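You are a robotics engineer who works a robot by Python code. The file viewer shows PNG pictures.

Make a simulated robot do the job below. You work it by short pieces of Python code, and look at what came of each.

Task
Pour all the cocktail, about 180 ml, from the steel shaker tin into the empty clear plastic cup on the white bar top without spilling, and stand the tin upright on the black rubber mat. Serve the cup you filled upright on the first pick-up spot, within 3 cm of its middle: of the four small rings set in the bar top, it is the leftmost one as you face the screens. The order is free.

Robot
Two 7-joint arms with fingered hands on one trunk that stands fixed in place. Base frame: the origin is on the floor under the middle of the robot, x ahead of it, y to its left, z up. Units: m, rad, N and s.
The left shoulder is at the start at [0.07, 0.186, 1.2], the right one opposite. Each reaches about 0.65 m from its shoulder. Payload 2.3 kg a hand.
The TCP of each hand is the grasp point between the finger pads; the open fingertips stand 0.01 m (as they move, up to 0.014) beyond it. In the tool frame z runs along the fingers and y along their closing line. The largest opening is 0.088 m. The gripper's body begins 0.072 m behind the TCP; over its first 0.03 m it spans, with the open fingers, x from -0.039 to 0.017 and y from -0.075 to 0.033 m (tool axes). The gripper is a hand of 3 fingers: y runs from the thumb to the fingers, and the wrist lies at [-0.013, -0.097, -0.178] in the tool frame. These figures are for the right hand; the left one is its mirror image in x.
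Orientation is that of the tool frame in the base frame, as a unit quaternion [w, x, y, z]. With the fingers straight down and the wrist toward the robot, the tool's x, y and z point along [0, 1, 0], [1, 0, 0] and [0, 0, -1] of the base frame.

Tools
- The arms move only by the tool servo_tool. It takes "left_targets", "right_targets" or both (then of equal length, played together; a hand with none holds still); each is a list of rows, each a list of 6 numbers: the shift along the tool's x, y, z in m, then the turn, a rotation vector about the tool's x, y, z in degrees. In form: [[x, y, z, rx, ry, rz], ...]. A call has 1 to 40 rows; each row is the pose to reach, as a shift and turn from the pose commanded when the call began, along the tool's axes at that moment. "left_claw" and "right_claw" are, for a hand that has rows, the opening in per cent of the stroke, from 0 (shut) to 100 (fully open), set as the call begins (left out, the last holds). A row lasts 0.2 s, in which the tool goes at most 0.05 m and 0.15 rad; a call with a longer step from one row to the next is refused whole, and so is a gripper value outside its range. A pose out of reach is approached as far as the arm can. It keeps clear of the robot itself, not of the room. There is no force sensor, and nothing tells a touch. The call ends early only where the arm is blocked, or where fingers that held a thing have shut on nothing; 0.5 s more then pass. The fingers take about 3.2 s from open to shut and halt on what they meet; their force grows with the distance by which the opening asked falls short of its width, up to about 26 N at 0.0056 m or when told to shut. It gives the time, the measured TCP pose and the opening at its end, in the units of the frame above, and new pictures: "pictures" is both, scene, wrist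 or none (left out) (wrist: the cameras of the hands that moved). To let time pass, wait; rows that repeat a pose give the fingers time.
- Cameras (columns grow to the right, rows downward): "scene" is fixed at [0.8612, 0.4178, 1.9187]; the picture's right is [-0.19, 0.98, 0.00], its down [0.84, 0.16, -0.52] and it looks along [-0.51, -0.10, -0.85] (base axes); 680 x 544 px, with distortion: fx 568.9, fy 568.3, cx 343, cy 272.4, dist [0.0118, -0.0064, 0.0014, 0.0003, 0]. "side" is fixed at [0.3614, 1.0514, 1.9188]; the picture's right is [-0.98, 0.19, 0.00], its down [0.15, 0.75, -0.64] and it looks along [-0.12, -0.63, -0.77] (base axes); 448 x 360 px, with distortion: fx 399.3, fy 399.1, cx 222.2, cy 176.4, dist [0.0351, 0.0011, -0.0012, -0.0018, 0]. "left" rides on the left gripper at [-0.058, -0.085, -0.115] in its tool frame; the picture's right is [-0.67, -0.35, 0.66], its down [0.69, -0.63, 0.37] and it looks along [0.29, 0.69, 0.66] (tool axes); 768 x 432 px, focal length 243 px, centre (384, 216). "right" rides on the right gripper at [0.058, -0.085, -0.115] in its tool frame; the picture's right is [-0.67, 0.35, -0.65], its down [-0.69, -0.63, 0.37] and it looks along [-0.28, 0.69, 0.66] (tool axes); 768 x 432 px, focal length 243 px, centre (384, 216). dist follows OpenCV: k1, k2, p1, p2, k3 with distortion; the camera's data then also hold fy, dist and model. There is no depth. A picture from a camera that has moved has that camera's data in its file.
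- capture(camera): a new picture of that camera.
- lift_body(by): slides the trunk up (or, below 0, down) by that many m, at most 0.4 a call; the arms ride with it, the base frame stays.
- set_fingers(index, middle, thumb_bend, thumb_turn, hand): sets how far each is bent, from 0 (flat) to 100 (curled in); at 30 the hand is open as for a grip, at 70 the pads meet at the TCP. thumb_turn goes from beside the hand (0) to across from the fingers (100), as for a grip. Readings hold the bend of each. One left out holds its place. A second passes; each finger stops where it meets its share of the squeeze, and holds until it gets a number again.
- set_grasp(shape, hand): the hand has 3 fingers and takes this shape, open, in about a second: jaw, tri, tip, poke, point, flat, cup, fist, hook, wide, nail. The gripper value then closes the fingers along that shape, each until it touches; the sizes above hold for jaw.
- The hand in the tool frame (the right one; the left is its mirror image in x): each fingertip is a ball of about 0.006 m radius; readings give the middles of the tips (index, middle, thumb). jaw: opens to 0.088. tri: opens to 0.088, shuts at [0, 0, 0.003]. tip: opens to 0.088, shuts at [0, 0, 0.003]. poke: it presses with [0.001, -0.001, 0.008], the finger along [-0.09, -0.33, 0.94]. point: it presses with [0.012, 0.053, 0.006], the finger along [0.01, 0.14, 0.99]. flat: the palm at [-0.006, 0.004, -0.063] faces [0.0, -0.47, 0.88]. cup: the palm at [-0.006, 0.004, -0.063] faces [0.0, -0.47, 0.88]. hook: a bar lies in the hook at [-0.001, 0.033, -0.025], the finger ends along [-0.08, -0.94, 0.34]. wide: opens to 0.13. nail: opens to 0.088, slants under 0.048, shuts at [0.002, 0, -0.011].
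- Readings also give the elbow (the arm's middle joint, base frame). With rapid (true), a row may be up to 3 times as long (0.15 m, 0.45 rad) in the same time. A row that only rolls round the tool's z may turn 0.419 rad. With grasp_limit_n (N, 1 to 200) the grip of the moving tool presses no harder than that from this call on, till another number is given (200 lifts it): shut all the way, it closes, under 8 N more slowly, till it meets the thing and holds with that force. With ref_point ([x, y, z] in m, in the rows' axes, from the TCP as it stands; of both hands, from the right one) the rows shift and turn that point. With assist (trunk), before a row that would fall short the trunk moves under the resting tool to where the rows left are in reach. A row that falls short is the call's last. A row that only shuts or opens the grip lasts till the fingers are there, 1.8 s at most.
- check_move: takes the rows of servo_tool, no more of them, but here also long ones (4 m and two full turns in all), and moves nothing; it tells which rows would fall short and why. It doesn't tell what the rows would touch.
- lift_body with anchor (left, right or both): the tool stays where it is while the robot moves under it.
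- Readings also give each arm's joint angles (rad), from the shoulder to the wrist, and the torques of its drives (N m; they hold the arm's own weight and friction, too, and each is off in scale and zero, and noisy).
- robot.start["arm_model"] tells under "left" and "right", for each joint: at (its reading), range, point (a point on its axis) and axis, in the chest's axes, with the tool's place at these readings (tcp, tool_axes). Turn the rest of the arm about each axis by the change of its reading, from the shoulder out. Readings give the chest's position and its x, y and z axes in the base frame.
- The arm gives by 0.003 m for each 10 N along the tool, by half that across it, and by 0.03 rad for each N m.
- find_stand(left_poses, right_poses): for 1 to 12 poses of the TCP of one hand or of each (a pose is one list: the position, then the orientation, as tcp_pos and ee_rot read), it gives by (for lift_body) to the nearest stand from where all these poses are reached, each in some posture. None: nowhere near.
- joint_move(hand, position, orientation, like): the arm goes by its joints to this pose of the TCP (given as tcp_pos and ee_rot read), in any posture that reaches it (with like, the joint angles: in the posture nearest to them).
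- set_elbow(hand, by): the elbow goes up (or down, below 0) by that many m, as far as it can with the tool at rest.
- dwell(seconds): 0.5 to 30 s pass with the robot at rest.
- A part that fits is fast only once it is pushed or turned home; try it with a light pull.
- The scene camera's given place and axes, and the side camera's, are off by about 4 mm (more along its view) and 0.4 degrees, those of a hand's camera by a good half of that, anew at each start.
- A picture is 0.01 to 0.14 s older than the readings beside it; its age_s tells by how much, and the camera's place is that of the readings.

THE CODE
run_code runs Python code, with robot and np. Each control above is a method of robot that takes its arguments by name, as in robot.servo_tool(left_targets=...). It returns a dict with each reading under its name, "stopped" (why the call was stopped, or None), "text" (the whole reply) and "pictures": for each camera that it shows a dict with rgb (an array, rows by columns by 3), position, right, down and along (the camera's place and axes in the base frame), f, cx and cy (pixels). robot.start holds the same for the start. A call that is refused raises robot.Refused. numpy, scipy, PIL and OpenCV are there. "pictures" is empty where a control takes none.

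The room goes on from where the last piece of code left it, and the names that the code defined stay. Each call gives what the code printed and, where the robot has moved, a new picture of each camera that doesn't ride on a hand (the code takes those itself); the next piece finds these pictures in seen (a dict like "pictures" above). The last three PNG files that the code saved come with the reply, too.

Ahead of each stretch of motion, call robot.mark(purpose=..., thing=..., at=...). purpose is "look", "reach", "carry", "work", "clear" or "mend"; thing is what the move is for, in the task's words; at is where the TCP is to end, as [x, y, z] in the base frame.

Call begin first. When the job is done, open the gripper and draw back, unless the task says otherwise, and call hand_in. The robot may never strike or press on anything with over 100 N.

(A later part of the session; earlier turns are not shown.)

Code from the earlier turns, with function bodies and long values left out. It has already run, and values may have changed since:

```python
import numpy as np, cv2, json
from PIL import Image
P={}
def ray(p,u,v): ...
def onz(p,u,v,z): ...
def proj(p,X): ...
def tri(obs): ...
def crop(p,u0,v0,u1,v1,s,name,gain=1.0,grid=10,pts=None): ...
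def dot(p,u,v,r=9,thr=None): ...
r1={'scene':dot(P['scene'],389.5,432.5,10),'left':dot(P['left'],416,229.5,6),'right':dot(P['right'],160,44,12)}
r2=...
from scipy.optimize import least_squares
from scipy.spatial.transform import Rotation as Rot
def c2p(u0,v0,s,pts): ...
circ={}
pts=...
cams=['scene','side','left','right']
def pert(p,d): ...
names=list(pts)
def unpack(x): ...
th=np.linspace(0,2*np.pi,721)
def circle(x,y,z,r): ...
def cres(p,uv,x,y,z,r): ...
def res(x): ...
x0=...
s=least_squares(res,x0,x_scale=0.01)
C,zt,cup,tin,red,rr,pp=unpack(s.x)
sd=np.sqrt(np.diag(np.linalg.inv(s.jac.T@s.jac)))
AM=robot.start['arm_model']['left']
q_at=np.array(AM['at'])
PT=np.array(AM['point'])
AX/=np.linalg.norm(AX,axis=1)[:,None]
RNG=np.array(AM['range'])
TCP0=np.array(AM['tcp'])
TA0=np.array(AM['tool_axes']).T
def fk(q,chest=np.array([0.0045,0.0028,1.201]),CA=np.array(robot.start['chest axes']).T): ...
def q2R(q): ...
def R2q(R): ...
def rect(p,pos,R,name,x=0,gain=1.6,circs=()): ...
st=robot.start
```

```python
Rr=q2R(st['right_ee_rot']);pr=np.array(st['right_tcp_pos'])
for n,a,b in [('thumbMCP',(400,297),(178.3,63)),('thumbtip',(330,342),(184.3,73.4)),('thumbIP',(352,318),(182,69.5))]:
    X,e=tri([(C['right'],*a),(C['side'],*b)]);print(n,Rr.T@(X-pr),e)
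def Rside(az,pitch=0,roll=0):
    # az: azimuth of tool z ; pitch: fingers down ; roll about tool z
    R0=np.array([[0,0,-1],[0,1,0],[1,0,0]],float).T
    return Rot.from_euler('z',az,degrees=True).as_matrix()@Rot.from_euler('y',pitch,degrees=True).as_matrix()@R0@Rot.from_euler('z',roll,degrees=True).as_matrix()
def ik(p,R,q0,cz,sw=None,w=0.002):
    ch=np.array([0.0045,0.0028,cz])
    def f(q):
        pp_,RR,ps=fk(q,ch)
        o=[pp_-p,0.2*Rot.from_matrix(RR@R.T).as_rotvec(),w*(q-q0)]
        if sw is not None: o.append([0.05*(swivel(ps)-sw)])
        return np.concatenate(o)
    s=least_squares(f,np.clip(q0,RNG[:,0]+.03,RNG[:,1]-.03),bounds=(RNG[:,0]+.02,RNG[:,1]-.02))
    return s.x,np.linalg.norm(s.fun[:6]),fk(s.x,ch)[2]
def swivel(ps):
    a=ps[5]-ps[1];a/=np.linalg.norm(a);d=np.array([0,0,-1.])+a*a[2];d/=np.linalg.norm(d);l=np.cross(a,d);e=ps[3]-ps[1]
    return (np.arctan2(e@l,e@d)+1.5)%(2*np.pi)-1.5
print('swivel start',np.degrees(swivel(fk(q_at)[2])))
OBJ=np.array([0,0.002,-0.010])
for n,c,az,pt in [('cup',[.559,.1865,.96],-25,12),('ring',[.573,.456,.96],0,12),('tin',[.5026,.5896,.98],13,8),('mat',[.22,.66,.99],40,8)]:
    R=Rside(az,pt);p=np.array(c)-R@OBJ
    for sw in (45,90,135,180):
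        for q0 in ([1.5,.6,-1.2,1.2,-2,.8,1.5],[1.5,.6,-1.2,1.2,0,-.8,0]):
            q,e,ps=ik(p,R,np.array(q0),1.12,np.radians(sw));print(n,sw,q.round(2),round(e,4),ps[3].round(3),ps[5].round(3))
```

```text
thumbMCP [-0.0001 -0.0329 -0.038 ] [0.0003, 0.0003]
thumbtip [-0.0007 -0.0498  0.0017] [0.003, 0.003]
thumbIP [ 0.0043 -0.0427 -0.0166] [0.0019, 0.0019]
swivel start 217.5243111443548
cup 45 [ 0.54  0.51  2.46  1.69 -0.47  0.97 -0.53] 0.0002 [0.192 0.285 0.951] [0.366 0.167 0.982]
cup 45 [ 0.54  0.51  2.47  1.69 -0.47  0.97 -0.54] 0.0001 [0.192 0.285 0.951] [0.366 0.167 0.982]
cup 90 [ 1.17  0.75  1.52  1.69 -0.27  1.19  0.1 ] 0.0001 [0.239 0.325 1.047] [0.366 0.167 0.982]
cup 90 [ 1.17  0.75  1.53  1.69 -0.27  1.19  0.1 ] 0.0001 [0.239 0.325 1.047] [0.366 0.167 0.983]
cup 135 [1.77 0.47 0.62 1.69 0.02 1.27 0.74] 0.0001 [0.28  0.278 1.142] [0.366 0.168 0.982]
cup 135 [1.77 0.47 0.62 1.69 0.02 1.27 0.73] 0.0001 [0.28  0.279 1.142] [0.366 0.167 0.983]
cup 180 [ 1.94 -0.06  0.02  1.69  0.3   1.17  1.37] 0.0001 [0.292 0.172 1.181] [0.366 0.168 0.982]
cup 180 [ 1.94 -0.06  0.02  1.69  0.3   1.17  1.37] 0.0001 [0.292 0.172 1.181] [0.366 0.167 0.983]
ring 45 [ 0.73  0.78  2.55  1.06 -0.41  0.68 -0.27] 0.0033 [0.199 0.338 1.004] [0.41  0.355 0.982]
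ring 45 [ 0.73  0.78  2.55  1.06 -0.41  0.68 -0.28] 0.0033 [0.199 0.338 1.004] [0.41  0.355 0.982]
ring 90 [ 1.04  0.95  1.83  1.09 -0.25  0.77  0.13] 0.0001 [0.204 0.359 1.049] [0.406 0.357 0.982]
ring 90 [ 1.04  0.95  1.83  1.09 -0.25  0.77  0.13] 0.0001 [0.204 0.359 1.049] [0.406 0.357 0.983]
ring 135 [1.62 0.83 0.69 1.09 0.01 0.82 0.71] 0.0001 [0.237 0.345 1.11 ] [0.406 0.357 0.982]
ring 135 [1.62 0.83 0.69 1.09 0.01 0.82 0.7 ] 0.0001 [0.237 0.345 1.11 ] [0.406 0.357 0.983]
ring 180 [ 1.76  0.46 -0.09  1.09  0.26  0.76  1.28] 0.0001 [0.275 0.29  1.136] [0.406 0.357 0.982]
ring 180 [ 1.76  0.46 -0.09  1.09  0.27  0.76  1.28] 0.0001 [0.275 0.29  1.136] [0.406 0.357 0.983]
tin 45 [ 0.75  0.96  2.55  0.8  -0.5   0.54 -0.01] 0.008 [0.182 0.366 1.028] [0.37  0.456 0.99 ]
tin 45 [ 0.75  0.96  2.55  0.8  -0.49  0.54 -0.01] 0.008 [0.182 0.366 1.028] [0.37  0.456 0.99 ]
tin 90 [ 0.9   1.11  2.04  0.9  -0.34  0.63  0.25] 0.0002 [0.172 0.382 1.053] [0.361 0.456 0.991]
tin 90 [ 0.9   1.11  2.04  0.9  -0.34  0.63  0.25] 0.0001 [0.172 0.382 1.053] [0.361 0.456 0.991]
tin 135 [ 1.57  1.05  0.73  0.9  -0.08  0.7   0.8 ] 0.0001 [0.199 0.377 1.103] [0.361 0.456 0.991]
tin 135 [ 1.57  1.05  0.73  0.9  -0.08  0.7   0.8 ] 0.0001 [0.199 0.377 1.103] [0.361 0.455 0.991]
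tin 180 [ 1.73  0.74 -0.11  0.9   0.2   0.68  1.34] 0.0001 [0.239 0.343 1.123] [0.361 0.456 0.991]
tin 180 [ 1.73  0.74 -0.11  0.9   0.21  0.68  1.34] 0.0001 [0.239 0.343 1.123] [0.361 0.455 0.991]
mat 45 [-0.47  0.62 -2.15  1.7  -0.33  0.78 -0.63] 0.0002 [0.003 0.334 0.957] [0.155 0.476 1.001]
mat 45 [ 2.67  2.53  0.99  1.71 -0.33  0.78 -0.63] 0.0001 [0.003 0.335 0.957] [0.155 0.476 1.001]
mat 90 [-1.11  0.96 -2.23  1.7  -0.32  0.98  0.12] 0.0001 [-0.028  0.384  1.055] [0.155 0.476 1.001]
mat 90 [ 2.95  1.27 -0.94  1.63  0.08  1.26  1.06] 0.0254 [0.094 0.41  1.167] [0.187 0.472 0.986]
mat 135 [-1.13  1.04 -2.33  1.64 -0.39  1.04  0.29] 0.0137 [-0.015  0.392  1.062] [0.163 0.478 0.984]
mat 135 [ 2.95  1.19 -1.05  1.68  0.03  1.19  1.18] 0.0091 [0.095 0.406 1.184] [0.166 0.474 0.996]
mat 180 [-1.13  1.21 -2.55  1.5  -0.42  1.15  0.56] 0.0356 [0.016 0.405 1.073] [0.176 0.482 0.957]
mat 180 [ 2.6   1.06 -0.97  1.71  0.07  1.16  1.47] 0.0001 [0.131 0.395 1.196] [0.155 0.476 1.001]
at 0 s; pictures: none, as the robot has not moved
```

```python
from scipy.spatial.transform import Slerp
from scipy.interpolate import CubicSpline
def rows_of(poses,p0,R0):
    return [list(map(float,np.r_[R0.T@(p-p0),np.degrees(Rot.from_matrix(R0.T@R).as_rotvec())])) for p,R in poses]
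def ease(n,a=0.25,b=0.25):
    t=(np.arange(n*20)+.5)/(n*20)
    v=np.ones_like(t)
    if a>0: v*=np.sin(np.clip(t/a,0,1)*np.pi/2)
    if b>0: v*=np.sin(np.clip((1-t)/b,0,1)*np.pi/2)
    s=np.cumsum(v);return (s/s[-1])[19::20]
def bez(cp,s):
    cp=[np.array(c,float) for c in cp]
    while len(cp)>1: cp=[a*(1-s)+b*s for a,b in zip(cp[:-1],cp[1:])]
    return cp[0]
def slerp(Ra,Rb,s): return Ra@Rot.from_rotvec(Rot.from_matrix(Ra.T@Rb).as_rotvec()*s).as_matrix()
def steps(poses,p0,R0):
    L=[(p0,R0)]+list(poses)
    return max(np.linalg.norm(a[0]-b[0]) for a,b in zip(L[:-1],L[1:])),max(Rot.from_matrix(a[1].T@b[1]).magnitude() for a,b in zip(L[:-1],L[1:]))
def sim(poses,q,cz,every=3):
    for i,(p,R) in enumerate(poses):
        q,e,ps=ik(p,R,q,cz)
        if i%every==0 or i==len(poses)-1: print(i,p.round(3),q.round(2),round(e,4),'el',ps[3].round(3),'wr',ps[5].round(3),int(np.degrees(swivel(ps))))
    return q
ZT=0.902
Rc=Rside(-25,12); cupc=np.array([.559,.1865,ZT+0.058])
pg=cupc-Rc@OBJ
hz=np.array([np.cos(np.radians(-25)),np.sin(np.radians(-25)),0])
ppre=pg-0.075*hz+[0,0,0.012]
p0=np.array(st['left_tcp_pos'])-[0,0,.1];R0=q2R(st['left_ee_rot'])
path1=[(bez([p0,p0+[.10,0,-.03],ppre-0.07*hz+[0,0,.04],ppre],s),slerp(R0,Rc,s)) for s in ease(20)]
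print(steps(path1,p0,R0));q=sim(path1,q_at,1.101,2)
Rring=Rside(3,12);Rt=Rside(13,8);Rm=Rside(38,8)
L=[list(map(float,np.r_[np.array(c)-R@OBJ,R2q(R)])) for c,R in [(cupc,Rc),([.573,.456,.96],Rring),([.5026,.5896,.98],Rt),([.27,.67,.99],Rm)]]
print(robot.find_stand(left_poses=L)['text'])
print(robot.check_move(left_targets=rows_of(path1,p0,R0))['text'])
```

```text
(np.float64(0.02617523901336788), 0.10460953277378256)
0 [0.252 0.357 1.196] [ 2.74 -0.18 -1.7   1.61 -2.09  1.76  1.65] 0.0 el [0.158 0.167 1.313] wr [0.154 0.371 1.373] 218
2 [0.273 0.355 1.187] [ 2.71 -0.17 -1.67  1.65 -2.01  1.73  1.73] 0.0 el [0.165 0.169 1.31 ] wr [0.164 0.376 1.357] 219
4 [0.306 0.345 1.167] [ 2.65 -0.19 -1.61  1.79 -1.85  1.65  1.83] 0.0 el [0.178 0.165 1.303] wr [0.18  0.377 1.322] 221
6 [0.34  0.329 1.138] [ 2.58 -0.24 -1.51  1.98 -1.66  1.56  1.89] 0.0 el [0.193 0.154 1.293] wr [0.196 0.366 1.276] 223
8 [0.372 0.307 1.105] [ 2.51 -0.3  -1.37  2.18 -1.4   1.48  1.91] 0.0 el [0.208 0.141 1.28 ] wr [0.212 0.346 1.223] 226
10 [0.403 0.284 1.069] [ 2.42 -0.35 -1.17  2.33 -1.06  1.43  1.91] 0.0 el [0.225 0.129 1.261] wr [0.228 0.319 1.166] 228
12 [0.432 0.26  1.035] [ 2.32 -0.38 -0.91  2.41 -0.64  1.39  1.92] 0.0 el [0.24  0.118 1.24 ] wr [0.246 0.287 1.111] 227
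14 [0.46  0.238 1.005] [ 2.24 -0.38 -0.62  2.37 -0.23  1.35  1.9 ] 0.0 el [0.253 0.114 1.22 ] wr [0.265 0.252 1.059] 220
16 [0.483 0.221 0.982] [ 2.14 -0.38 -0.42  2.26  0.1   1.32  1.9 ] 0.0 el [0.264 0.11  1.199] wr [0.284 0.22  1.018] 214
18 [0.497 0.213 0.971] [ 2.08 -0.38 -0.33  2.16  0.26  1.3   1.91] 0.0 el [0.27  0.108 1.186] wr [0.296 0.201 0.997] 209
19 [0.499 0.212 0.97 ] [ 2.07 -0.38 -0.32  2.15  0.28  1.3   1.91] 0.0 el [0.27  0.108 1.184] wr [0.298 0.199 0.994] 209
by: -0.2
every row is in reach
left fingertips at the last pose, as now bent (base frame): [[0.523, 0.254, 1.075], [0.521, 0.256, 1.061], [0.479, 0.165, 1.07]]
at 0 s; pictures: scene, side
```

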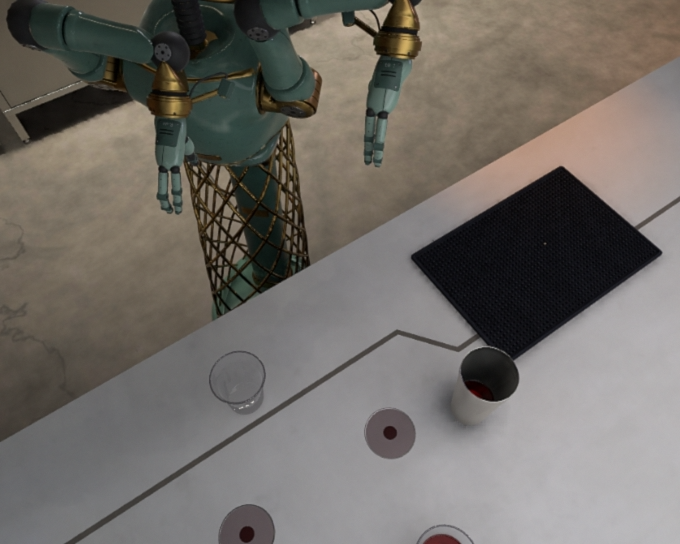

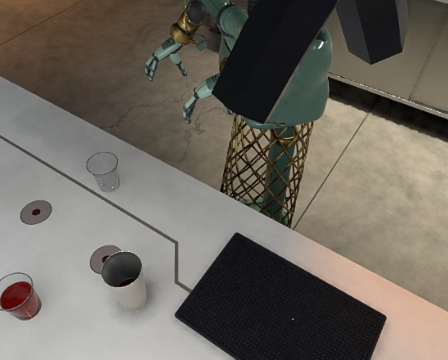

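```python
for l in L: print(np.round(l[:3],3),robot.find_stand(left_poses=[l])['text'])
for dz in (0.04,0.06,0.08,0.1,0.12,0.14,0.16):
    print(dz,[robot.find_stand(left_poses=[[l[0],l[1],l[2]+dz]+l[3:]])['text'] for l in L])
```

```text
[0.567 0.181 0.958] by: -0.1
[0.583 0.455 0.958] by: -0.2
[0.513 0.59  0.979] by: -0.2
[0.279 0.675 0.989] by: -0.1
0.04 ['by: 0.0', 'by: -0.2', 'by: -0.2', 'by: -0.1']
0.06 ['by: 0.0', 'by: -0.1', 'by: -0.1', 'by: 0.0']
0.08 ['by: 0.0', 'by: -0.1', 'by: -0.1', 'by: 0.0']
0.1 ['by: 0.0', 'by: -0.1', 'by: -0.1', 'by: 0.0']
0.12 ['by: 0.0', 'by: -0.1', 'by: -0.1', 'by: 0.0']
0.14 ['by: 0.0', 'by: -0.1', 'by: -0.1', 'by: 0.0']
0.16 ['by: 0.0', 'by: 0.0', 'by: 0.0', 'by: 0.0']
at 0 s; pictures: scene, side
```

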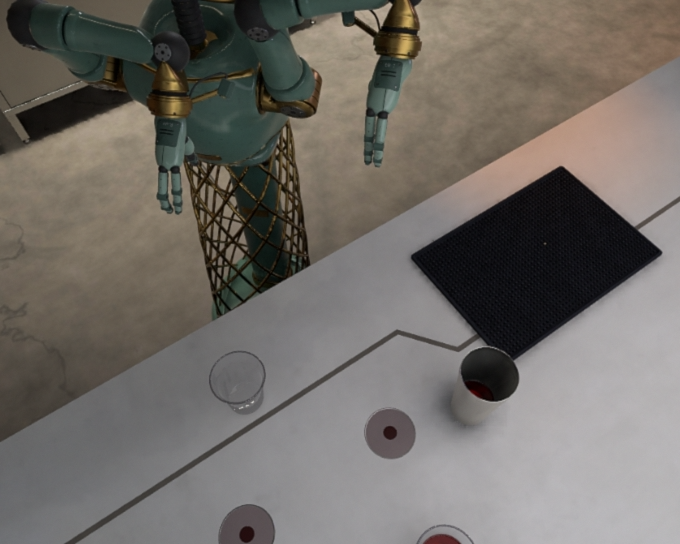

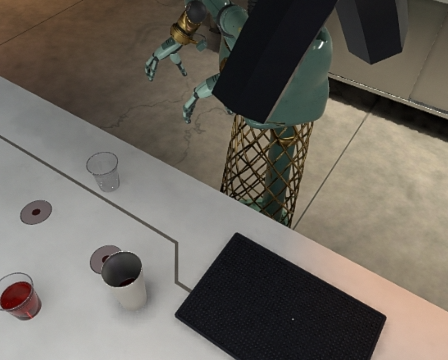

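```python
def show(r,h='left'):
    print('t',r['time'],'stopped',r['stopped'])
    for k in ('tcp_pos','ee_rot','gripper_width','bend','fingertips','joint angles','joint torques','elbow'): print(' ',k,r[f'{h}_{k}'])
    print('  chest',r['chest position'])
robot.mark(purpose='reach',thing='empty clear plastic cup',at=list(map(float,pg)))
r=robot.lift_body(by=-0.15);show(r)
p0=np.array(r['left_tcp_pos']);R0=q2R(r['left_ee_rot'])
path1=[(bez([p0,p0+[.12,0,-.01],ppre-0.06*hz+[0,0.02,.04],ppre],s),slerp(R0,Rc,s)) for s in ease(20)]
print(steps(path1,p0,R0));q=sim(path1,np.array(r['left_joint angles']),r['chest position'][2],2)
print(robot.check_move(left_targets=rows_of(path1,p0,R0))['text'])
ext=[(pg,Rc),(np.array([.573,.456,.98])-Rring@OBJ,Rring),(np.array([.573,.456,.96])-Rring@OBJ,Rring),(np.array([.44,.5,.97]),Rring),(np.array([.5026,.5896,.98])-Rt@OBJ,Rt)]
print(robot.check_move(left_targets=rows_of(path1+ext,p0,R0))['text'])
```

```text
t 2.4 stopped None
  tcp_pos [0.2493, 0.3571, 1.1467]
  ee_rot [0.0, 0.707, 0.707, 0.0]
  gripper_width 0.0875
  bend [30.0, 30.0, 30.0, 97.0]
  fingertips [[-0.0047, 0.0494, 0.0017], [0.0089, 0.0499, 0.0033], [-0.0002, -0.0503, 0.0006]]
  joint angles [2.751, -0.195, -1.707, 1.607, -2.112, 1.768, 1.639]
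  joint torques [2.27, -2.08, -1.25, -1.57, 0.37, -0.05, -0.01]
  elbow [0.1544, 0.1642, 1.2633]
  chest [0.0042, 0.002, 1.0504]
(np.float64(0.02323364588610775), 0.10460953277378256)
0 [0.253 0.357 1.146] [ 2.74 -0.18 -1.7   1.6  -2.09  1.76  1.66] 0.0 el [0.158 0.168 1.262] wr [0.154 0.371 1.323] 217
2 [0.277 0.355 1.142] [ 2.71 -0.17 -1.66  1.61 -2.    1.73  1.77] 0.0 el [0.166 0.171 1.259] wr [0.168 0.377 1.312] 219
4 [0.314 0.347 1.129] [ 2.65 -0.18 -1.6   1.7  -1.85  1.67  1.9 ] 0.0 el [0.178 0.169 1.252] wr [0.188 0.378 1.285] 222
6 [0.351 0.332 1.109] [ 2.59 -0.23 -1.52  1.85 -1.67  1.58  2.  ] 0.0 el [0.192 0.158 1.243] wr [0.207 0.369 1.247] 224
8 [0.384 0.313 1.083] [ 2.52 -0.29 -1.4   2.03 -1.45  1.48  2.05] 0.0 el [0.204 0.142 1.232] wr [0.223 0.351 1.201] 227
10 [0.413 0.29  1.056] [ 2.46 -0.37 -1.25  2.2  -1.16  1.41  2.09] 0.0 el [0.217 0.124 1.217] wr [0.239 0.325 1.153] 229
12 [0.44  0.267 1.028] [ 2.49 -0.38 -0.94  2.32 -0.83  1.25  2.03] 0.0 el [0.214 0.119 1.217] wr [0.254 0.294 1.103] 223
14 [0.465 0.244 1.002] [ 2.45 -0.38 -0.66  2.36 -0.42  1.19  1.96] 0.0 el [0.224 0.114 1.206] wr [0.27  0.258 1.056] 218
16 [0.486 0.224 0.981] [ 2.37 -0.38 -0.43  2.31 -0.04  1.18  1.92] 0.0 el [0.236 0.11  1.19 ] wr [0.286 0.223 1.017] 212
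18 [0.497 0.214 0.971] [ 2.32 -0.38 -0.32  2.25  0.16  1.18  1.9 ] 0.0 el [0.244 0.108 1.18 ] wr [0.297 0.202 0.997] 208
19 [0.499 0.212 0.97 ] [ 2.31 -0.38 -0.3   2.24  0.19  1.18  1.9 ] 0.0 el [0.244 0.108 1.179] wr [0.298 0.199 0.994] 208
left hand would fall short: row 14 (row 14: the arm would meet the robot's body; short by 0.018 m and 0.087 rad; another posture of the arm reaches the last pose; with assist the robot looks for a place from which the rows are in reach)
left fingertips at the last pose, as now bent (base frame): [[0.523, 0.254, 0.975], [0.521, 0.256, 0.961], [0.479, 0.165, 0.97]]
left hand would fall short: row 14 (row 14: the arm would meet the robot's body; short by 0.018 m and 0.087 rad; another posture of the arm reaches the last pose; with assist the robot looks for a place from which the rows are in reach)
left fingertips at the last pose, as now bent (base frame): [[0.504, 0.637, 0.985], [0.503, 0.637, 0.971], [0.525, 0.54, 0.98]]
at 2 s; pictures: scene, side
```

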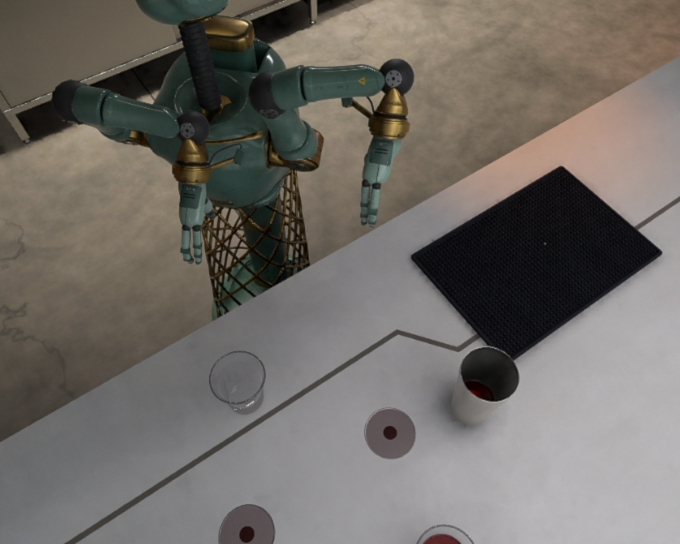

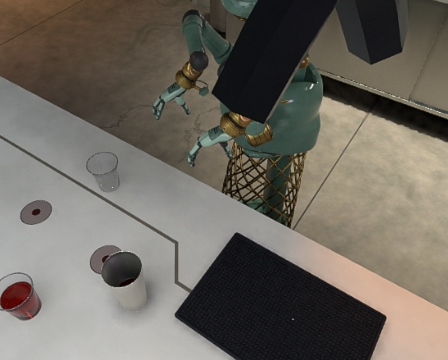

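```python
qn=np.array(r['left_joint angles']);CZ=1.0504;CH=np.array([0.0042,0.002,CZ])
ppre2=pg-0.085*hz+[0,0,0.045]
HP=np.array([[0,.08,-.01],[0,-.078,-.01],[0,.05,.009],[0,-.05,.009],[.044,-.05,-.12],[-.07,-.095,-.115]])
for sw in (120,140,160):
    qe,e,ps=ik(ppre2,Rc,np.array([2,.5,.6,2.2,0,1.4,.8]),CZ,np.radians(sw));print(sw,qe.round(2),e,ps[3])
qe,e,ps=ik(ppre2,Rc,np.array([2,.5,.6,2.2,0,1.4,.8]),CZ,np.radians(145))
for s_ in np.linspace(0,1,11):
    p,R,ps=fk(qn+(qe-qn)*s_,CH);H=p+HP@R.T
    print(round(s_,1),p.round(3),'el',ps[3].round(3),'minz',H[:,2].min().round(3),'tin',np.linalg.norm(H[:,:2]-tin[:2],axis=1).min().round(3),'cup',np.linalg.norm(H[:,:2]-cup[:2],axis=1).min().round(3))
def line(a,b,n): return [(a[0]+(b[0]-a[0])*s,slerp(a[1],b[1],s)) for s in np.linspace(0,1,n+1)[1:]]
K=[(ppre2,Rc)]+ext+[(np.array([.51,.57,1.0]),Rt)]
pa=np.radians(40);ax=np.array([np.cos(pa),np.sin(pa),0]);dp=np.array([np.sin(pa),-np.cos(pa),0])
for t in (40,70,90,110,90,60,30):
    Rw=Rot.from_rotvec(ax*np.radians(t)).as_matrix()
    lip=np.array([.573,.456,1.035+max(0,70-t)*.0012])-dp*(0.015+max(0,70-t)*.001)
    K.append((lip-Rw@(dp*.0454+[0,0,.098])-Rw@Rt@OBJ,Rw@Rt))
K+=[(np.array([.42,.62,1.03]),Rside(22,8)),(np.array([.27,.67,.99]),Rm)]
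allp=[]
for a,b in zip(K[:-1],K[1:]): allp+=line(a,b,6)
q=sim([K[0]]+allp,qe,CZ,6)
```

```text
120 [2.29 0.93 0.6  2.31 0.13 1.32 0.38] 2.704836109734221e-05 [0.1944 0.362  1.1322]
140 [2.48 0.65 0.3  2.31 0.16 1.27 0.72] 2.8488672683314083e-05 [0.2029 0.32   1.1827]
160 [2.55 0.35 0.1  2.31 0.16 1.22 1.06] 2.623255735568387e-05 [0.2107 0.2631 1.2157]
0.0 [0.247 0.354 1.148] el [0.155 0.164 1.263] minz 1.139 tin 0.294 cup 0.287
0.1 [0.309 0.342 1.125] el [0.165 0.182 1.26 ] minz 1.106 tin 0.285 cup 0.226
0.2 [0.362 0.321 1.109] el [0.174 0.199 1.255] minz 1.081 tin 0.28 cup 0.177
0.3 [0.405 0.301 1.101] el [0.182 0.215 1.249] minz 1.063 tin 0.261 cup 0.143
0.4 [0.44  0.284 1.097] el [0.189 0.23  1.242] minz 1.048 tin 0.255 cup 0.122
0.5 [0.466 0.274 1.094] el [0.195 0.244 1.234] minz 1.039 tin 0.26 cup 0.109
0.6 [0.485 0.268 1.086] el [0.199 0.258 1.226] minz 1.033 tin 0.274 cup 0.106
0.7 [0.497 0.264 1.071] el [0.203 0.271 1.218] minz 1.026 tin 0.272 cup 0.09
0.8 [0.502 0.255 1.05 ] el [0.205 0.283 1.209] minz 1.005 tin 0.269 cup 0.077
0.9 [0.5   0.24  1.026] el [0.205 0.295 1.201] minz 0.991 tin 0.277 cup 0.073
1.0 [0.49  0.216 1.003] el [0.205 0.306 1.193] minz 0.985 tin 0.298 cup 0.081
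0 [0.49  0.216 1.003] [2.5  0.58 0.25 2.31 0.16 1.26 0.8 ] 0.0 el [0.205 0.307 1.193] wr [0.289 0.203 1.028] 144
6 [0.567 0.181 0.958] [2.13 0.36 0.41 1.84 0.23 1.17 0.84] 0.0 el [0.267 0.258 1.147] wr [0.366 0.167 0.983] 148
12 [0.583 0.455 0.978] [2.11 0.66 0.17 1.28 0.36 0.78 0.73] 0.0 el [0.239 0.324 1.124] wr [0.412 0.349 1.003] 152
18 [0.583 0.455 0.958] [2.03 0.66 0.19 1.25 0.32 0.8  0.78] 0.0 el [0.245 0.324 1.111] wr [0.412 0.349 0.983] 153
24 [0.44 0.5  0.97] [ 2.79  0.97 -0.47  1.91 -0.12  0.97  0.91] 0.0 el [0.131 0.381 1.156] wr [0.269 0.394 0.995] 146
30 [0.513 0.59  0.979] [ 2.11  0.89 -0.    1.09  0.17  0.66  0.95] 0.0 el [0.207 0.364 1.104] wr [0.361 0.455 0.991] 156
36 [0.51 0.57 1.  ] [ 2.28  0.86 -0.08  1.26  0.23  0.73  0.88] 0.0 el [0.198 0.361 1.13 ] wr [0.358 0.436 1.012] 154
42 [0.49  0.567 1.02 ] [ 2.36  0.64 -0.4   1.42  0.22  0.87  0.53] 0.0 el [0.211 0.331 1.161] wr [0.342 0.428 1.026] 173
48 [0.501 0.554 1.038] [ 2.28  0.44 -0.55  1.42  0.27  0.9   0.25] 0.0 el [0.237 0.294 1.167] wr [0.354 0.414 1.037] 189
54 [0.506 0.549 1.074] [ 2.3   0.3  -0.68  1.42  0.25  0.83  0.07] 0.0 el [0.243 0.269 1.179] wr [0.358 0.409 1.069] 198
60 [0.518 0.534 1.106] [ 2.27  0.17 -0.8   1.39  0.22  0.75 -0.11] 0.0 el [0.251 0.242 1.182] wr [0.369 0.396 1.096] 208
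66 [0.506 0.549 1.074] [ 2.3   0.3  -0.68  1.42  0.25  0.83  0.07] 0.0 el [0.243 0.269 1.179] wr [0.358 0.409 1.069] 198
72 [0.495 0.561 1.031] [ 2.31  0.51 -0.5   1.42  0.25  0.89  0.35] 0.0 el [0.228 0.308 1.166] wr [0.349 0.421 1.032] 183
78 [0.49  0.567 1.016] [ 2.38  0.7  -0.34  1.41  0.22  0.85  0.61] 0.0 el [0.203 0.34  1.158] wr [0.342 0.429 1.024] 167
84 [0.42 0.62 1.03] [ 2.74  0.92 -0.47  1.49  0.23  0.78  0.83] 0.0 el [0.14  0.375 1.162] wr [0.291 0.464 1.042] 151
90 [0.27 0.67 0.99] [ 2.95  0.92 -1.01  1.71  0.13  0.97  1.16] 0.0 el [0.107 0.381 1.168] wr [0.189 0.484 1.002] 165
at 2 s; pictures: none, as the robot has not moved
```

```python
ppre2=pg-0.09*hz+[0,0,0.06]
qe,e,ps=ik(ppre2,Rc,np.array([2,.5,.6,2.2,0,1.4,.8]),CZ,np.radians(145));print(qe,e)
r=robot.joint_move(hand='left',position=list(map(float,ppre2)),orientation=R2q(Rc),like=list(map(float,qe)));show(r)
r=robot.set_grasp(shape='wide',hand='left');show(r)
print(ppre2,R2q(Rc))
W1=robot.capture(camera='left')['pictures']['left']
def cupm(p,x,y,z=None,h=cup[2],r0=cup[4],r1=cup[3]):
    z=zt if z is None else z
    return proj(p,np.r_[circle(x,y,z,r0)[::12],circle(x,y,z+h,r1)[::12]])
crop(W1,0,0,768,432,2,'a.png',1.2,20,cupm(W1,*cup[:2]))
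```

```text
[2.5905 0.5836 0.2227 2.3408 0.1933 1.2184 0.7811] 3.3840986628376323e-05
t 5.5 stopped None
  tcp_pos [0.487, 0.2187, 1.0166]
  ee_rot [0.615, 0.168, 0.758, -0.138]
  gripper_width 0.0877
  bend [30.0, 30.0, 30.0, 97.0]
  fingertips [[-0.0047, 0.0494, 0.0017], [0.0089, 0.0499, 0.0033], [-0.0002, -0.0503, 0.0006]]
  joint angles [2.592, 0.588, 0.229, 2.353, 0.192, 1.234, 0.78]
  joint torques [4.67, -1.28, 1.29, -1.29, -0.43, 0.36, 0.02]
  elbow [0.1862, 0.3101, 1.2033]
  chest [0.0041, 0.0025, 1.0509]
t 6.4 stopped None
  tcp_pos [0.4856, 0.2188, 1.0172]
  ee_rot [0.615, 0.168, 0.758, -0.138]
  gripper_width 0.1192
  bend [13.0, 16.0, 0.0, 100.0]
  fingertips [[-0.0052, 0.0683, -0.0082], [0.0085, 0.0697, -0.0097], [0.0017, -0.0708, -0.0121]]
  joint angles [2.595, 0.59, 0.223, 2.351, 0.188, 1.229, 0.778]
  joint torques [4.15, -1.93, 1.51, -1.15, -0.35, 0.44, 0.0]
  elbow [0.1882, 0.3073, 1.2017]
  chest [0.0041, 0.0025, 1.0508]
[0.4855 0.2186 1.0179] [0.6144029849811113, 0.16820517187130252, 0.7587244991198222, -0.13620986248220274]
at 6 s; pictures: scene, side, a.png
```

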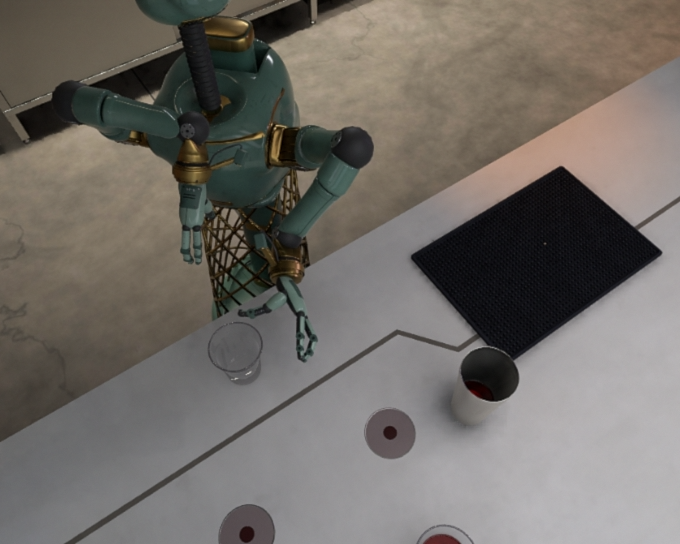

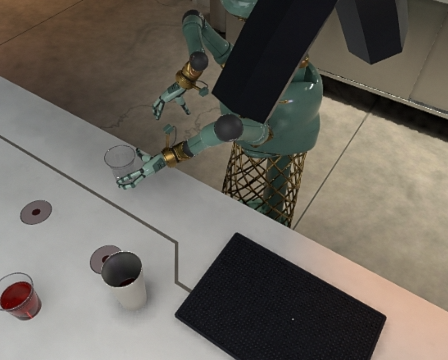

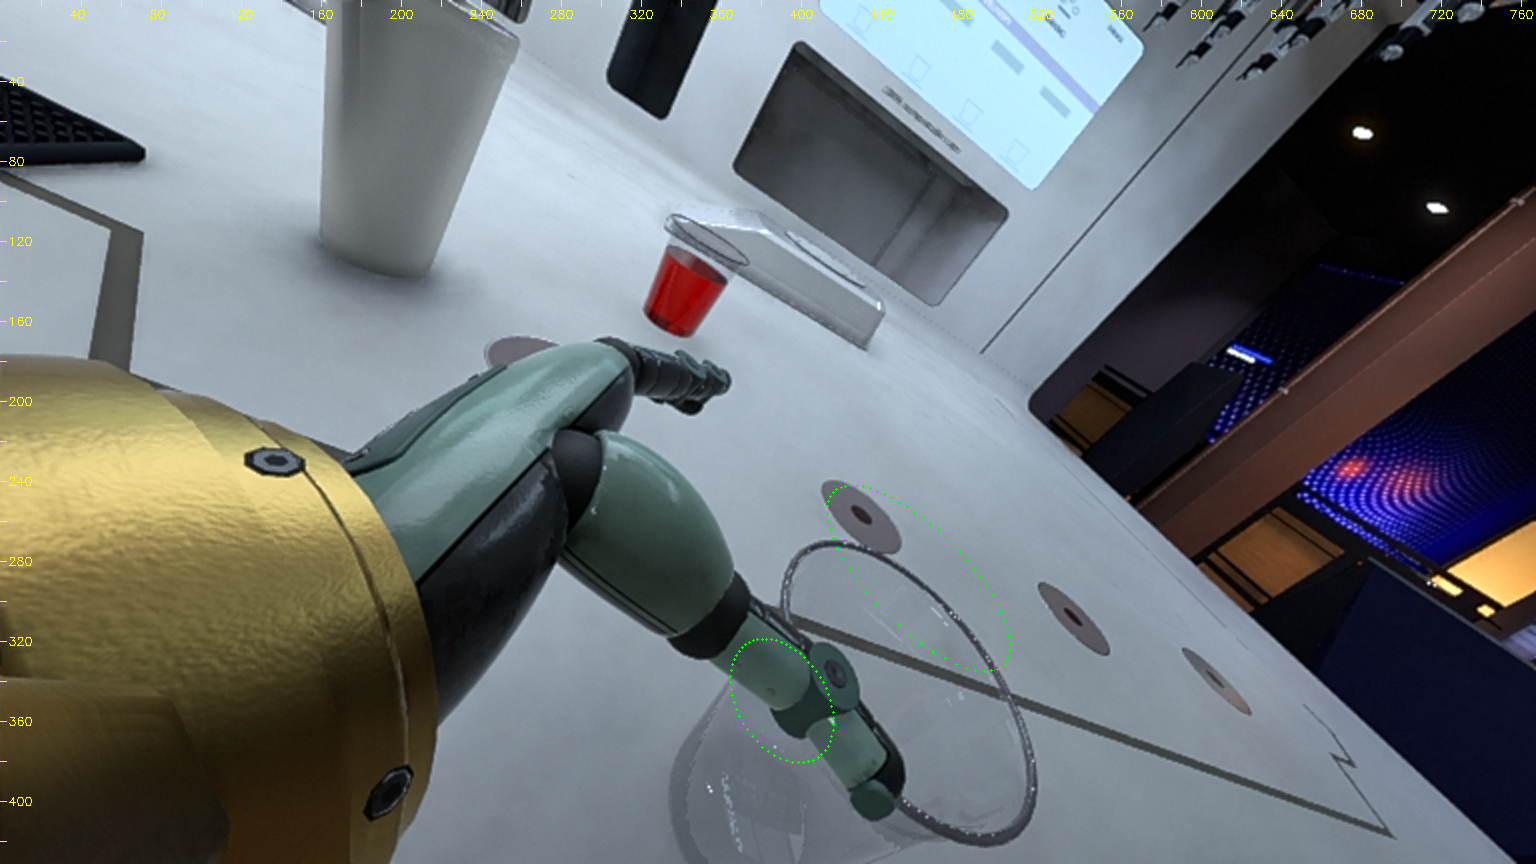

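```python
D={c:s.x[6*i:6*i+6].copy() for i,c in enumerate(cams)} if hasattr(s,'x') else None
def cam(c):
    p=robot.capture(camera=c)['pictures'][c]
    if c in ('scene','side'):
        q=dict(C[c]);q['rgb']=p['rgb'];return q
    return p
S1=cam('scene');D1=cam('side')
crop(S1,190,280,330,400,8,'a.png',1.3)
crop(D1,90,130,170,200,12,'b.png',1.2)
tinm=lambda p,x,y,z=None: cupm(p,x,y,z,tin[2],tin[4],tin[3])
crop(W1,0,0,768,432,2,'c.png',1.2,20,np.r_[tinm(W1,*tin[:2]),cupm(W1,*red[:2]),proj(W1,np.r_[circle(*pp['r1'],zt,rr)[::12],circle(*pp['r2'],zt,rr)[::12],circle(*pp['r3'],zt,rr)[::12]])])
```

```text
at 8 s; pictures: a.png, b.png, c.png
```

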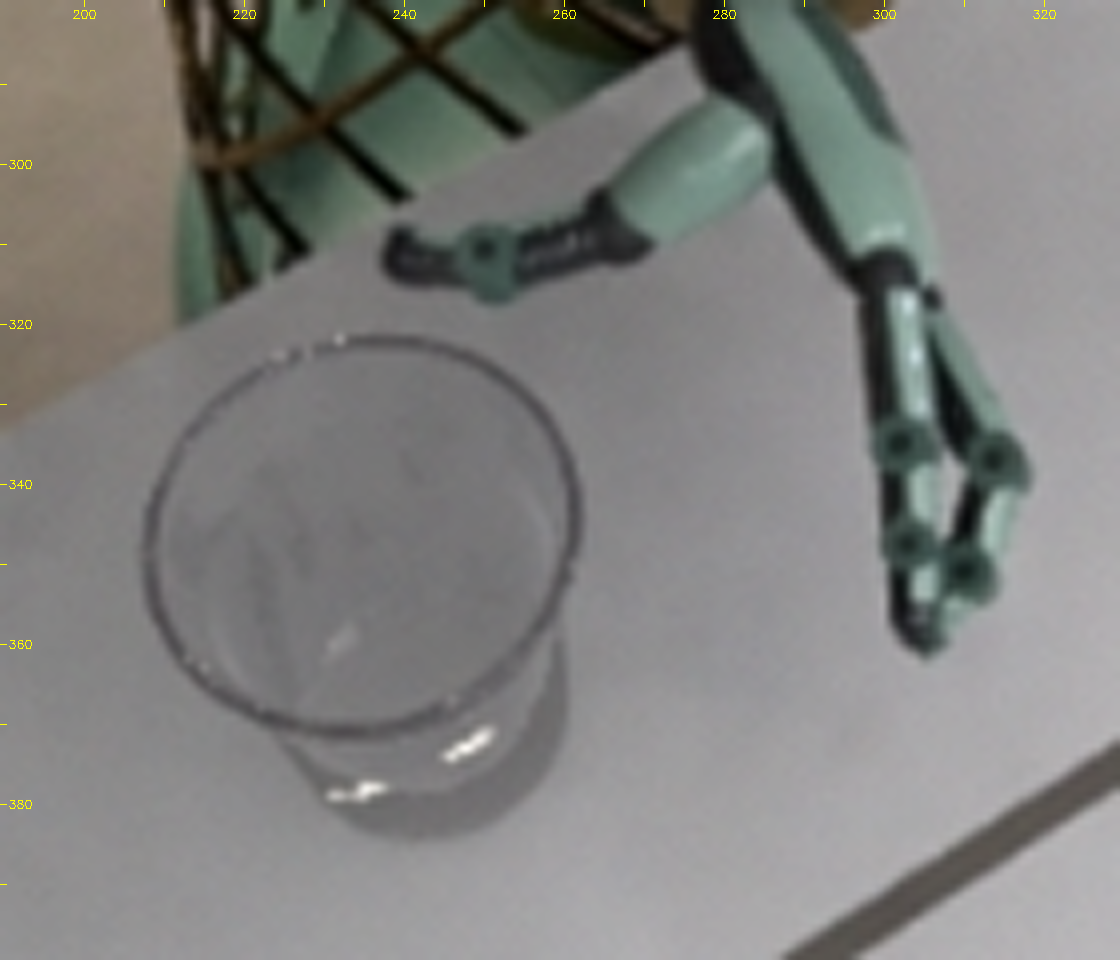

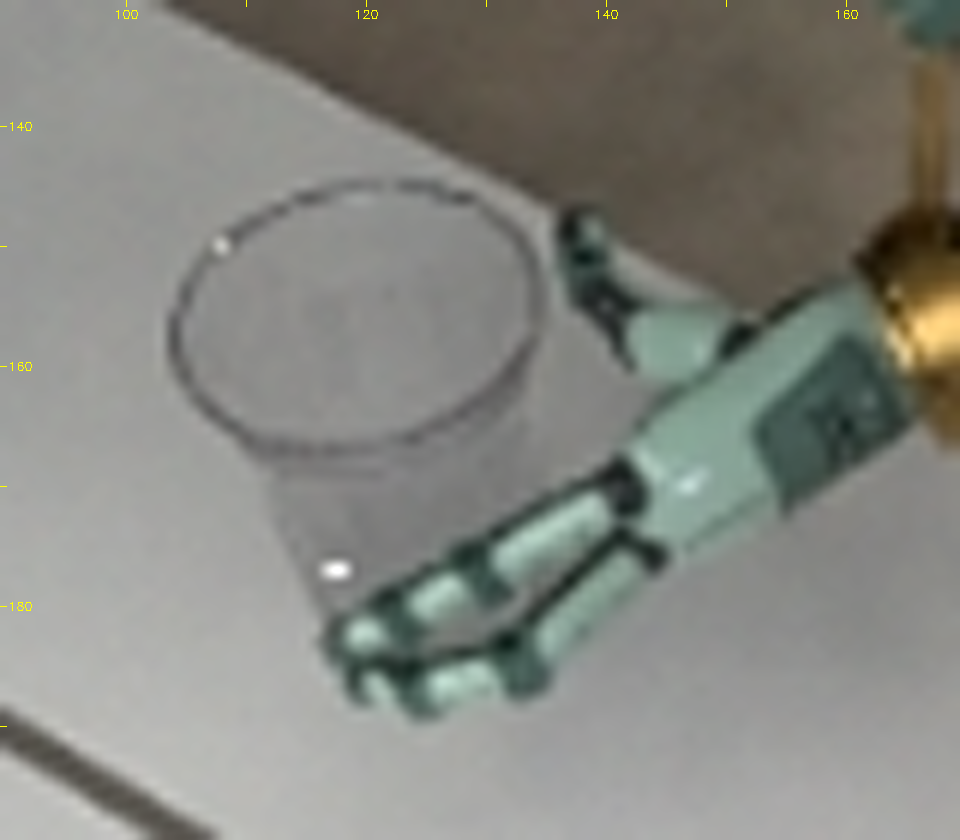

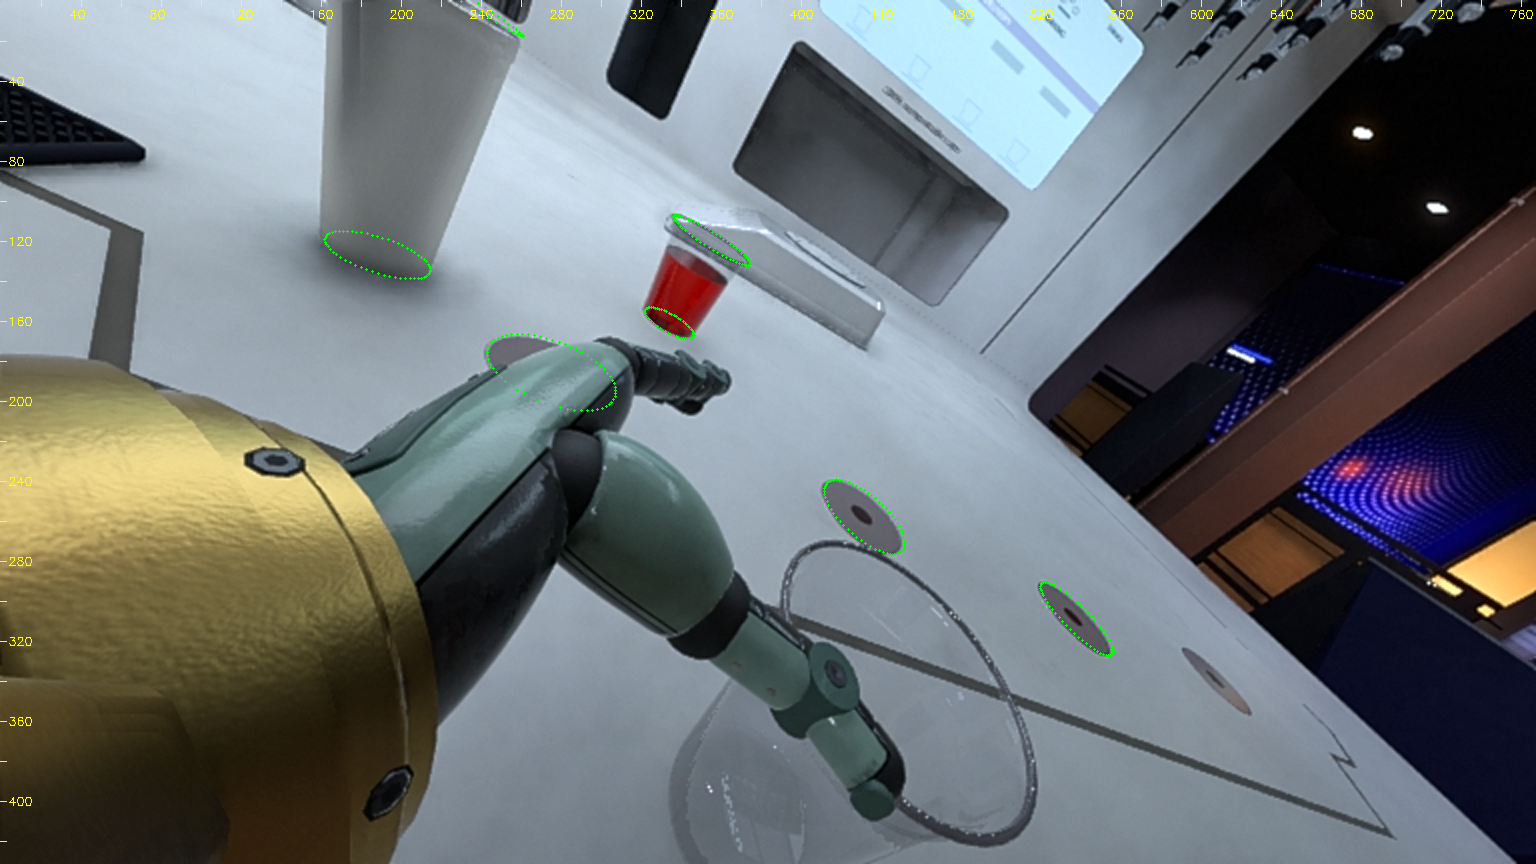

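```python
def fitc(obs,z,rad,x0,free=False):
    f=lambda x:np.concatenate([cres(p,uv,x[0],x[1],x[2] if free else z,x[3] if free else rad) for p,uv in obs])
    s_=least_squares(f,np.r_[x0,z,rad] if free else np.array(x0),x_scale=.01);return s_.x,np.sqrt(np.mean(s_.fun**2))
o1=(S1,c2p(190,280,8,[(380,341),(480,365),(550,425),(576,515),(545,620),(465,695),(345,732),(245,705),(175,635),(150,555),(180,445),(260,370)]))
o2=(D1,c2p(90,130,12,[(380,183),(480,205),(540,295),(505,380),(420,435),(320,452),(225,425),(172,340),(200,270),(280,207)]))
o3=(W1,c2p(0,0,2,[(835,543),(795,560),(785,600),(900,568),(960,625),(1005,692),(1032,780),(1020,830),(985,842),(940,828)]))
for o in (o1,o2,o3): print(fitc([o],zt+cup[2],cup[3],[.51,.17]))
xx,_=fitc([o1,o2,o3],zt+cup[2],cup[3],[.51,.17],True);print(xx,_)
print('base',fitc([(S1,c2p(190,280,8,[(568,710),(545,775),(490,822),(420,838),(350,822)]))],zt,cup[4],[.51,.17]),fitc([(W1,c2p(0,0,2,[(669,790),(675,830),(690,858)]))],zt,cup[4],[.51,.17]))
pn=np.array(r['left_tcp_pos']);Rn=q2R(r['left_ee_rot'])
print('rim centre in tool',Rn.T@(xx[:3]-pn))
rect(S1,pn,Rn,'a.png',x=-0.003,gain=1.3,circs=[(.0683,-.0082,.006),(-.0708,-.0121,.006),(0.002,-.01,.038)])
```

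```text
(array([0.5053, 0.167 ]), np.float64(0.30686608570614277))
(array([0.5069, 0.1673]), np.float64(0.12266343235077576))
(array([0.5045, 0.1685]), np.float64(0.7411446708471677))
[0.5053 0.1681 1.0068 0.046 ] 0.5924747409294904
base (array([0.5063, 0.1677]), np.float64(0.25156203131923094)) (array([0.5065, 0.1715]), np.float64(0.22624415969464093))
rim centre in tool [ 0.0022 -0.0375  0.0407]
at 8 s; pictures: a.png
```

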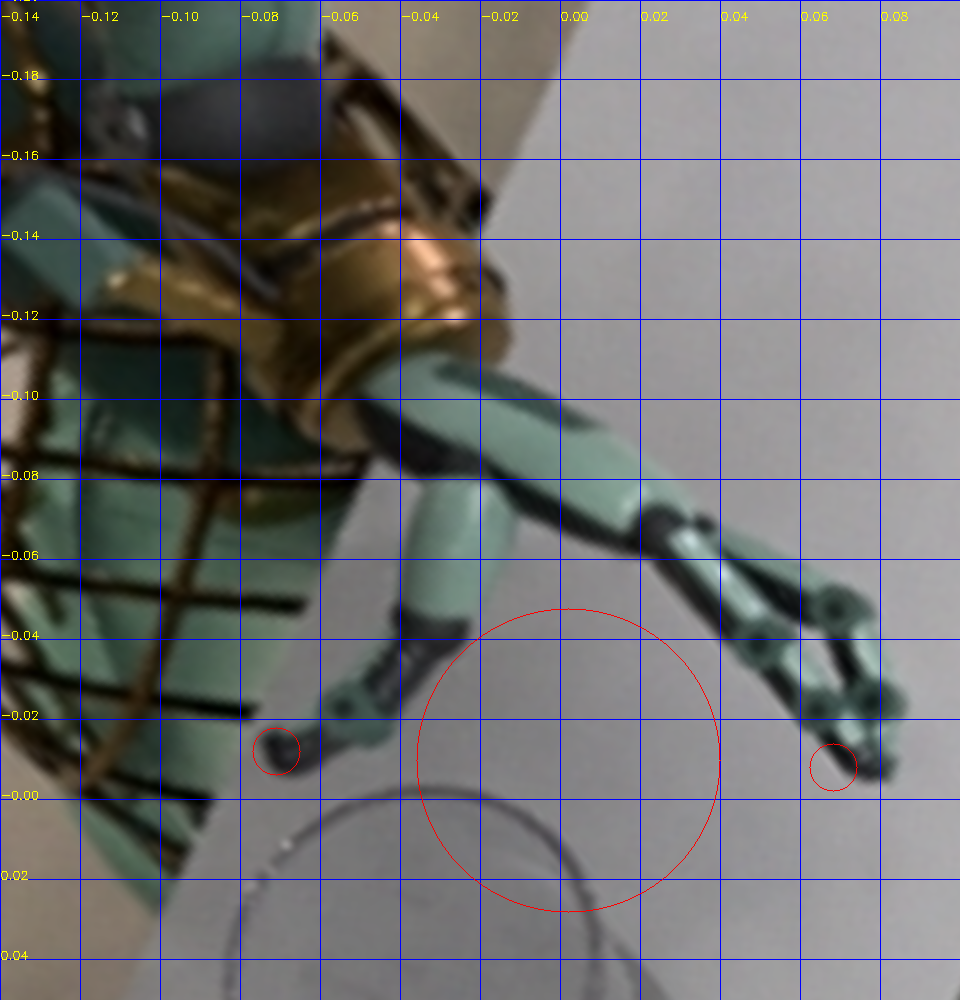

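```python
OBJ=np.array([0,0.002,-0.005])
cmd=(ppre2.copy(),Rc.copy())
def go(poses,check=True,**kw):
    global cmd,r
    rows=rows_of(poses,*cmd)
    print('steps',np.round(steps(poses,*cmd),4),len(rows))
    if check:
        t=robot.check_move(left_targets=rows)['text']
        if 'every row is in reach' not in t: raise RuntimeError(t)
    r=robot.servo_tool(left_targets=rows,**kw)
    cmd=(poses[-1][0].copy(),poses[-1][1].copy());show(r)
    print('  err',np.array(r['left_tcp_pos'])-cmd[0],np.degrees(Rot.from_matrix(q2R(r['left_ee_rot'])@cmd[1].T).as_rotvec()))
    if r['stopped']: print(r['text']); raise RuntimeError(r['stopped'])
    return r
def hdir(a): return np.array([np.cos(np.radians(a)),np.sin(np.radians(a)),0])
Rc2=Rside(-31,12);cupc=np.array([.5055,.1682,ZT+0.058]);pg=cupc-Rc2@OBJ
path=[(bez([cmd[0],pg-0.045*hdir(-31)+[0,0,.02],pg-0.03*hdir(-31),pg],s_),slerp(Rc,Rc2,s_)) for s_ in ease(10,.3,.5)]
HW=np.array([[0.002,-.0708,-.0121,.006],[0,-.052,-.021,.008],[0,-.032,-.04,.009],[-.003,-.026,-.056,.012],[-.005,.0683,-.008,.006],[-.008,.048,-.035,.008],[-.008,.036,-.05,.008],[-.01,.025,-.063,.009]])
def clear(poses,c,g,H=HW):
    out=[]
    for p,R in poses:
        X=p+H[:,:3]@R.T;h=np.clip(X[:,2]-ZT,0,g[2]);rad=g[4]+(g[3]-g[4])*h/g[2]
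        out.append((np.hypot(np.linalg.norm(X[:,:2]-c[:2],axis=1)-rad,X[:,2]-ZT-h)-H[:,3]).min())
    return np.round(out,4)
print(clear([cmd]+path,cupc,cup))
assert clear(path,cupc,cup).min()>-0.0005
robot.mark(purpose='reach',thing='empty clear plastic cup',at=list(map(float,pg)))
go(path)
W=cam('left');S=cam('scene')
crop(W,0,0,768,432,2,'a.png',1.2,20,cupm(W,*cupc[:2]))
crop(S,180,270,320,400,7,'b.png',1.3,10,cupm(S,*cupc[:2]))
```

```text
[ 0.0131  0.012   0.0118  0.0164  0.0189  0.019   0.0162  0.0101  0.0043  0.0003 -0.0011]
Traceback (most recent call last):
  File "code15", line 27, in <module>
    assert clear(path,cupc,cup).min()>-0.0005
           ^^^^^^^^^^^^^^^^^^^^^^^^^^^^^^^^^^
AssertionError
at 8 s; pictures: none, as the robot has not moved
```

```python
OBJ=np.array([0,0.0035,-0.0035])
pg=cupc-Rc2@OBJ
path=[(bez([cmd[0],pg-0.045*hdir(-31)+[0,0,.02],pg-0.03*hdir(-31),pg],s_),slerp(Rc,Rc2,s_)) for s_ in ease(10,.3,.5)]
print(clear([cmd]+path,cupc,cup))
assert clear(path,cupc,cup).min()>0
robot.mark(purpose='reach',thing='empty clear plastic cup',at=list(map(float,pg)))
go(path)
W=cam('left');S=cam('scene')
crop(W,0,0,768,432,2,'a.png',1.2,20,cupm(W,*cupc[:2]))
crop(S,180,270,320,400,7,'b.png',1.3,10,cupm(S,*cupc[:2]))
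```

```text
[0.0131 0.0122 0.0125 0.0177 0.0205 0.0208 0.0181 0.0121 0.0064 0.0024 0.001 ]
steps [0.0159 0.0148] 10
t 10.4 stopped None
  tcp_pos [0.5075, 0.1649, 0.9599]
  ee_rot [0.606, 0.208, 0.749, -0.167]
  gripper_width 0.1291
  bend [13.0, 15.0, 0.0, 100.0]
  fingertips [[-0.0048, 0.0707, -0.0124], [0.0087, 0.0713, -0.0113], [-0.0003, -0.0709, -0.0144]]
  joint angles [2.232, 0.436, 0.37, 2.201, 0.096, 1.356, 0.871]
  joint torques [5.37, -1.15, 1.57, -0.8, -0.25, 0.5, -0.02]
  elbow [0.249, 0.277, 1.1631]
  chest [0.0046, 0.0022, 1.0508]
  err [0.0009 0.0015 0.0006] [0.1358 0.0112 0.0492]
at 10 s; pictures: scene, side, a.png, b.png
```

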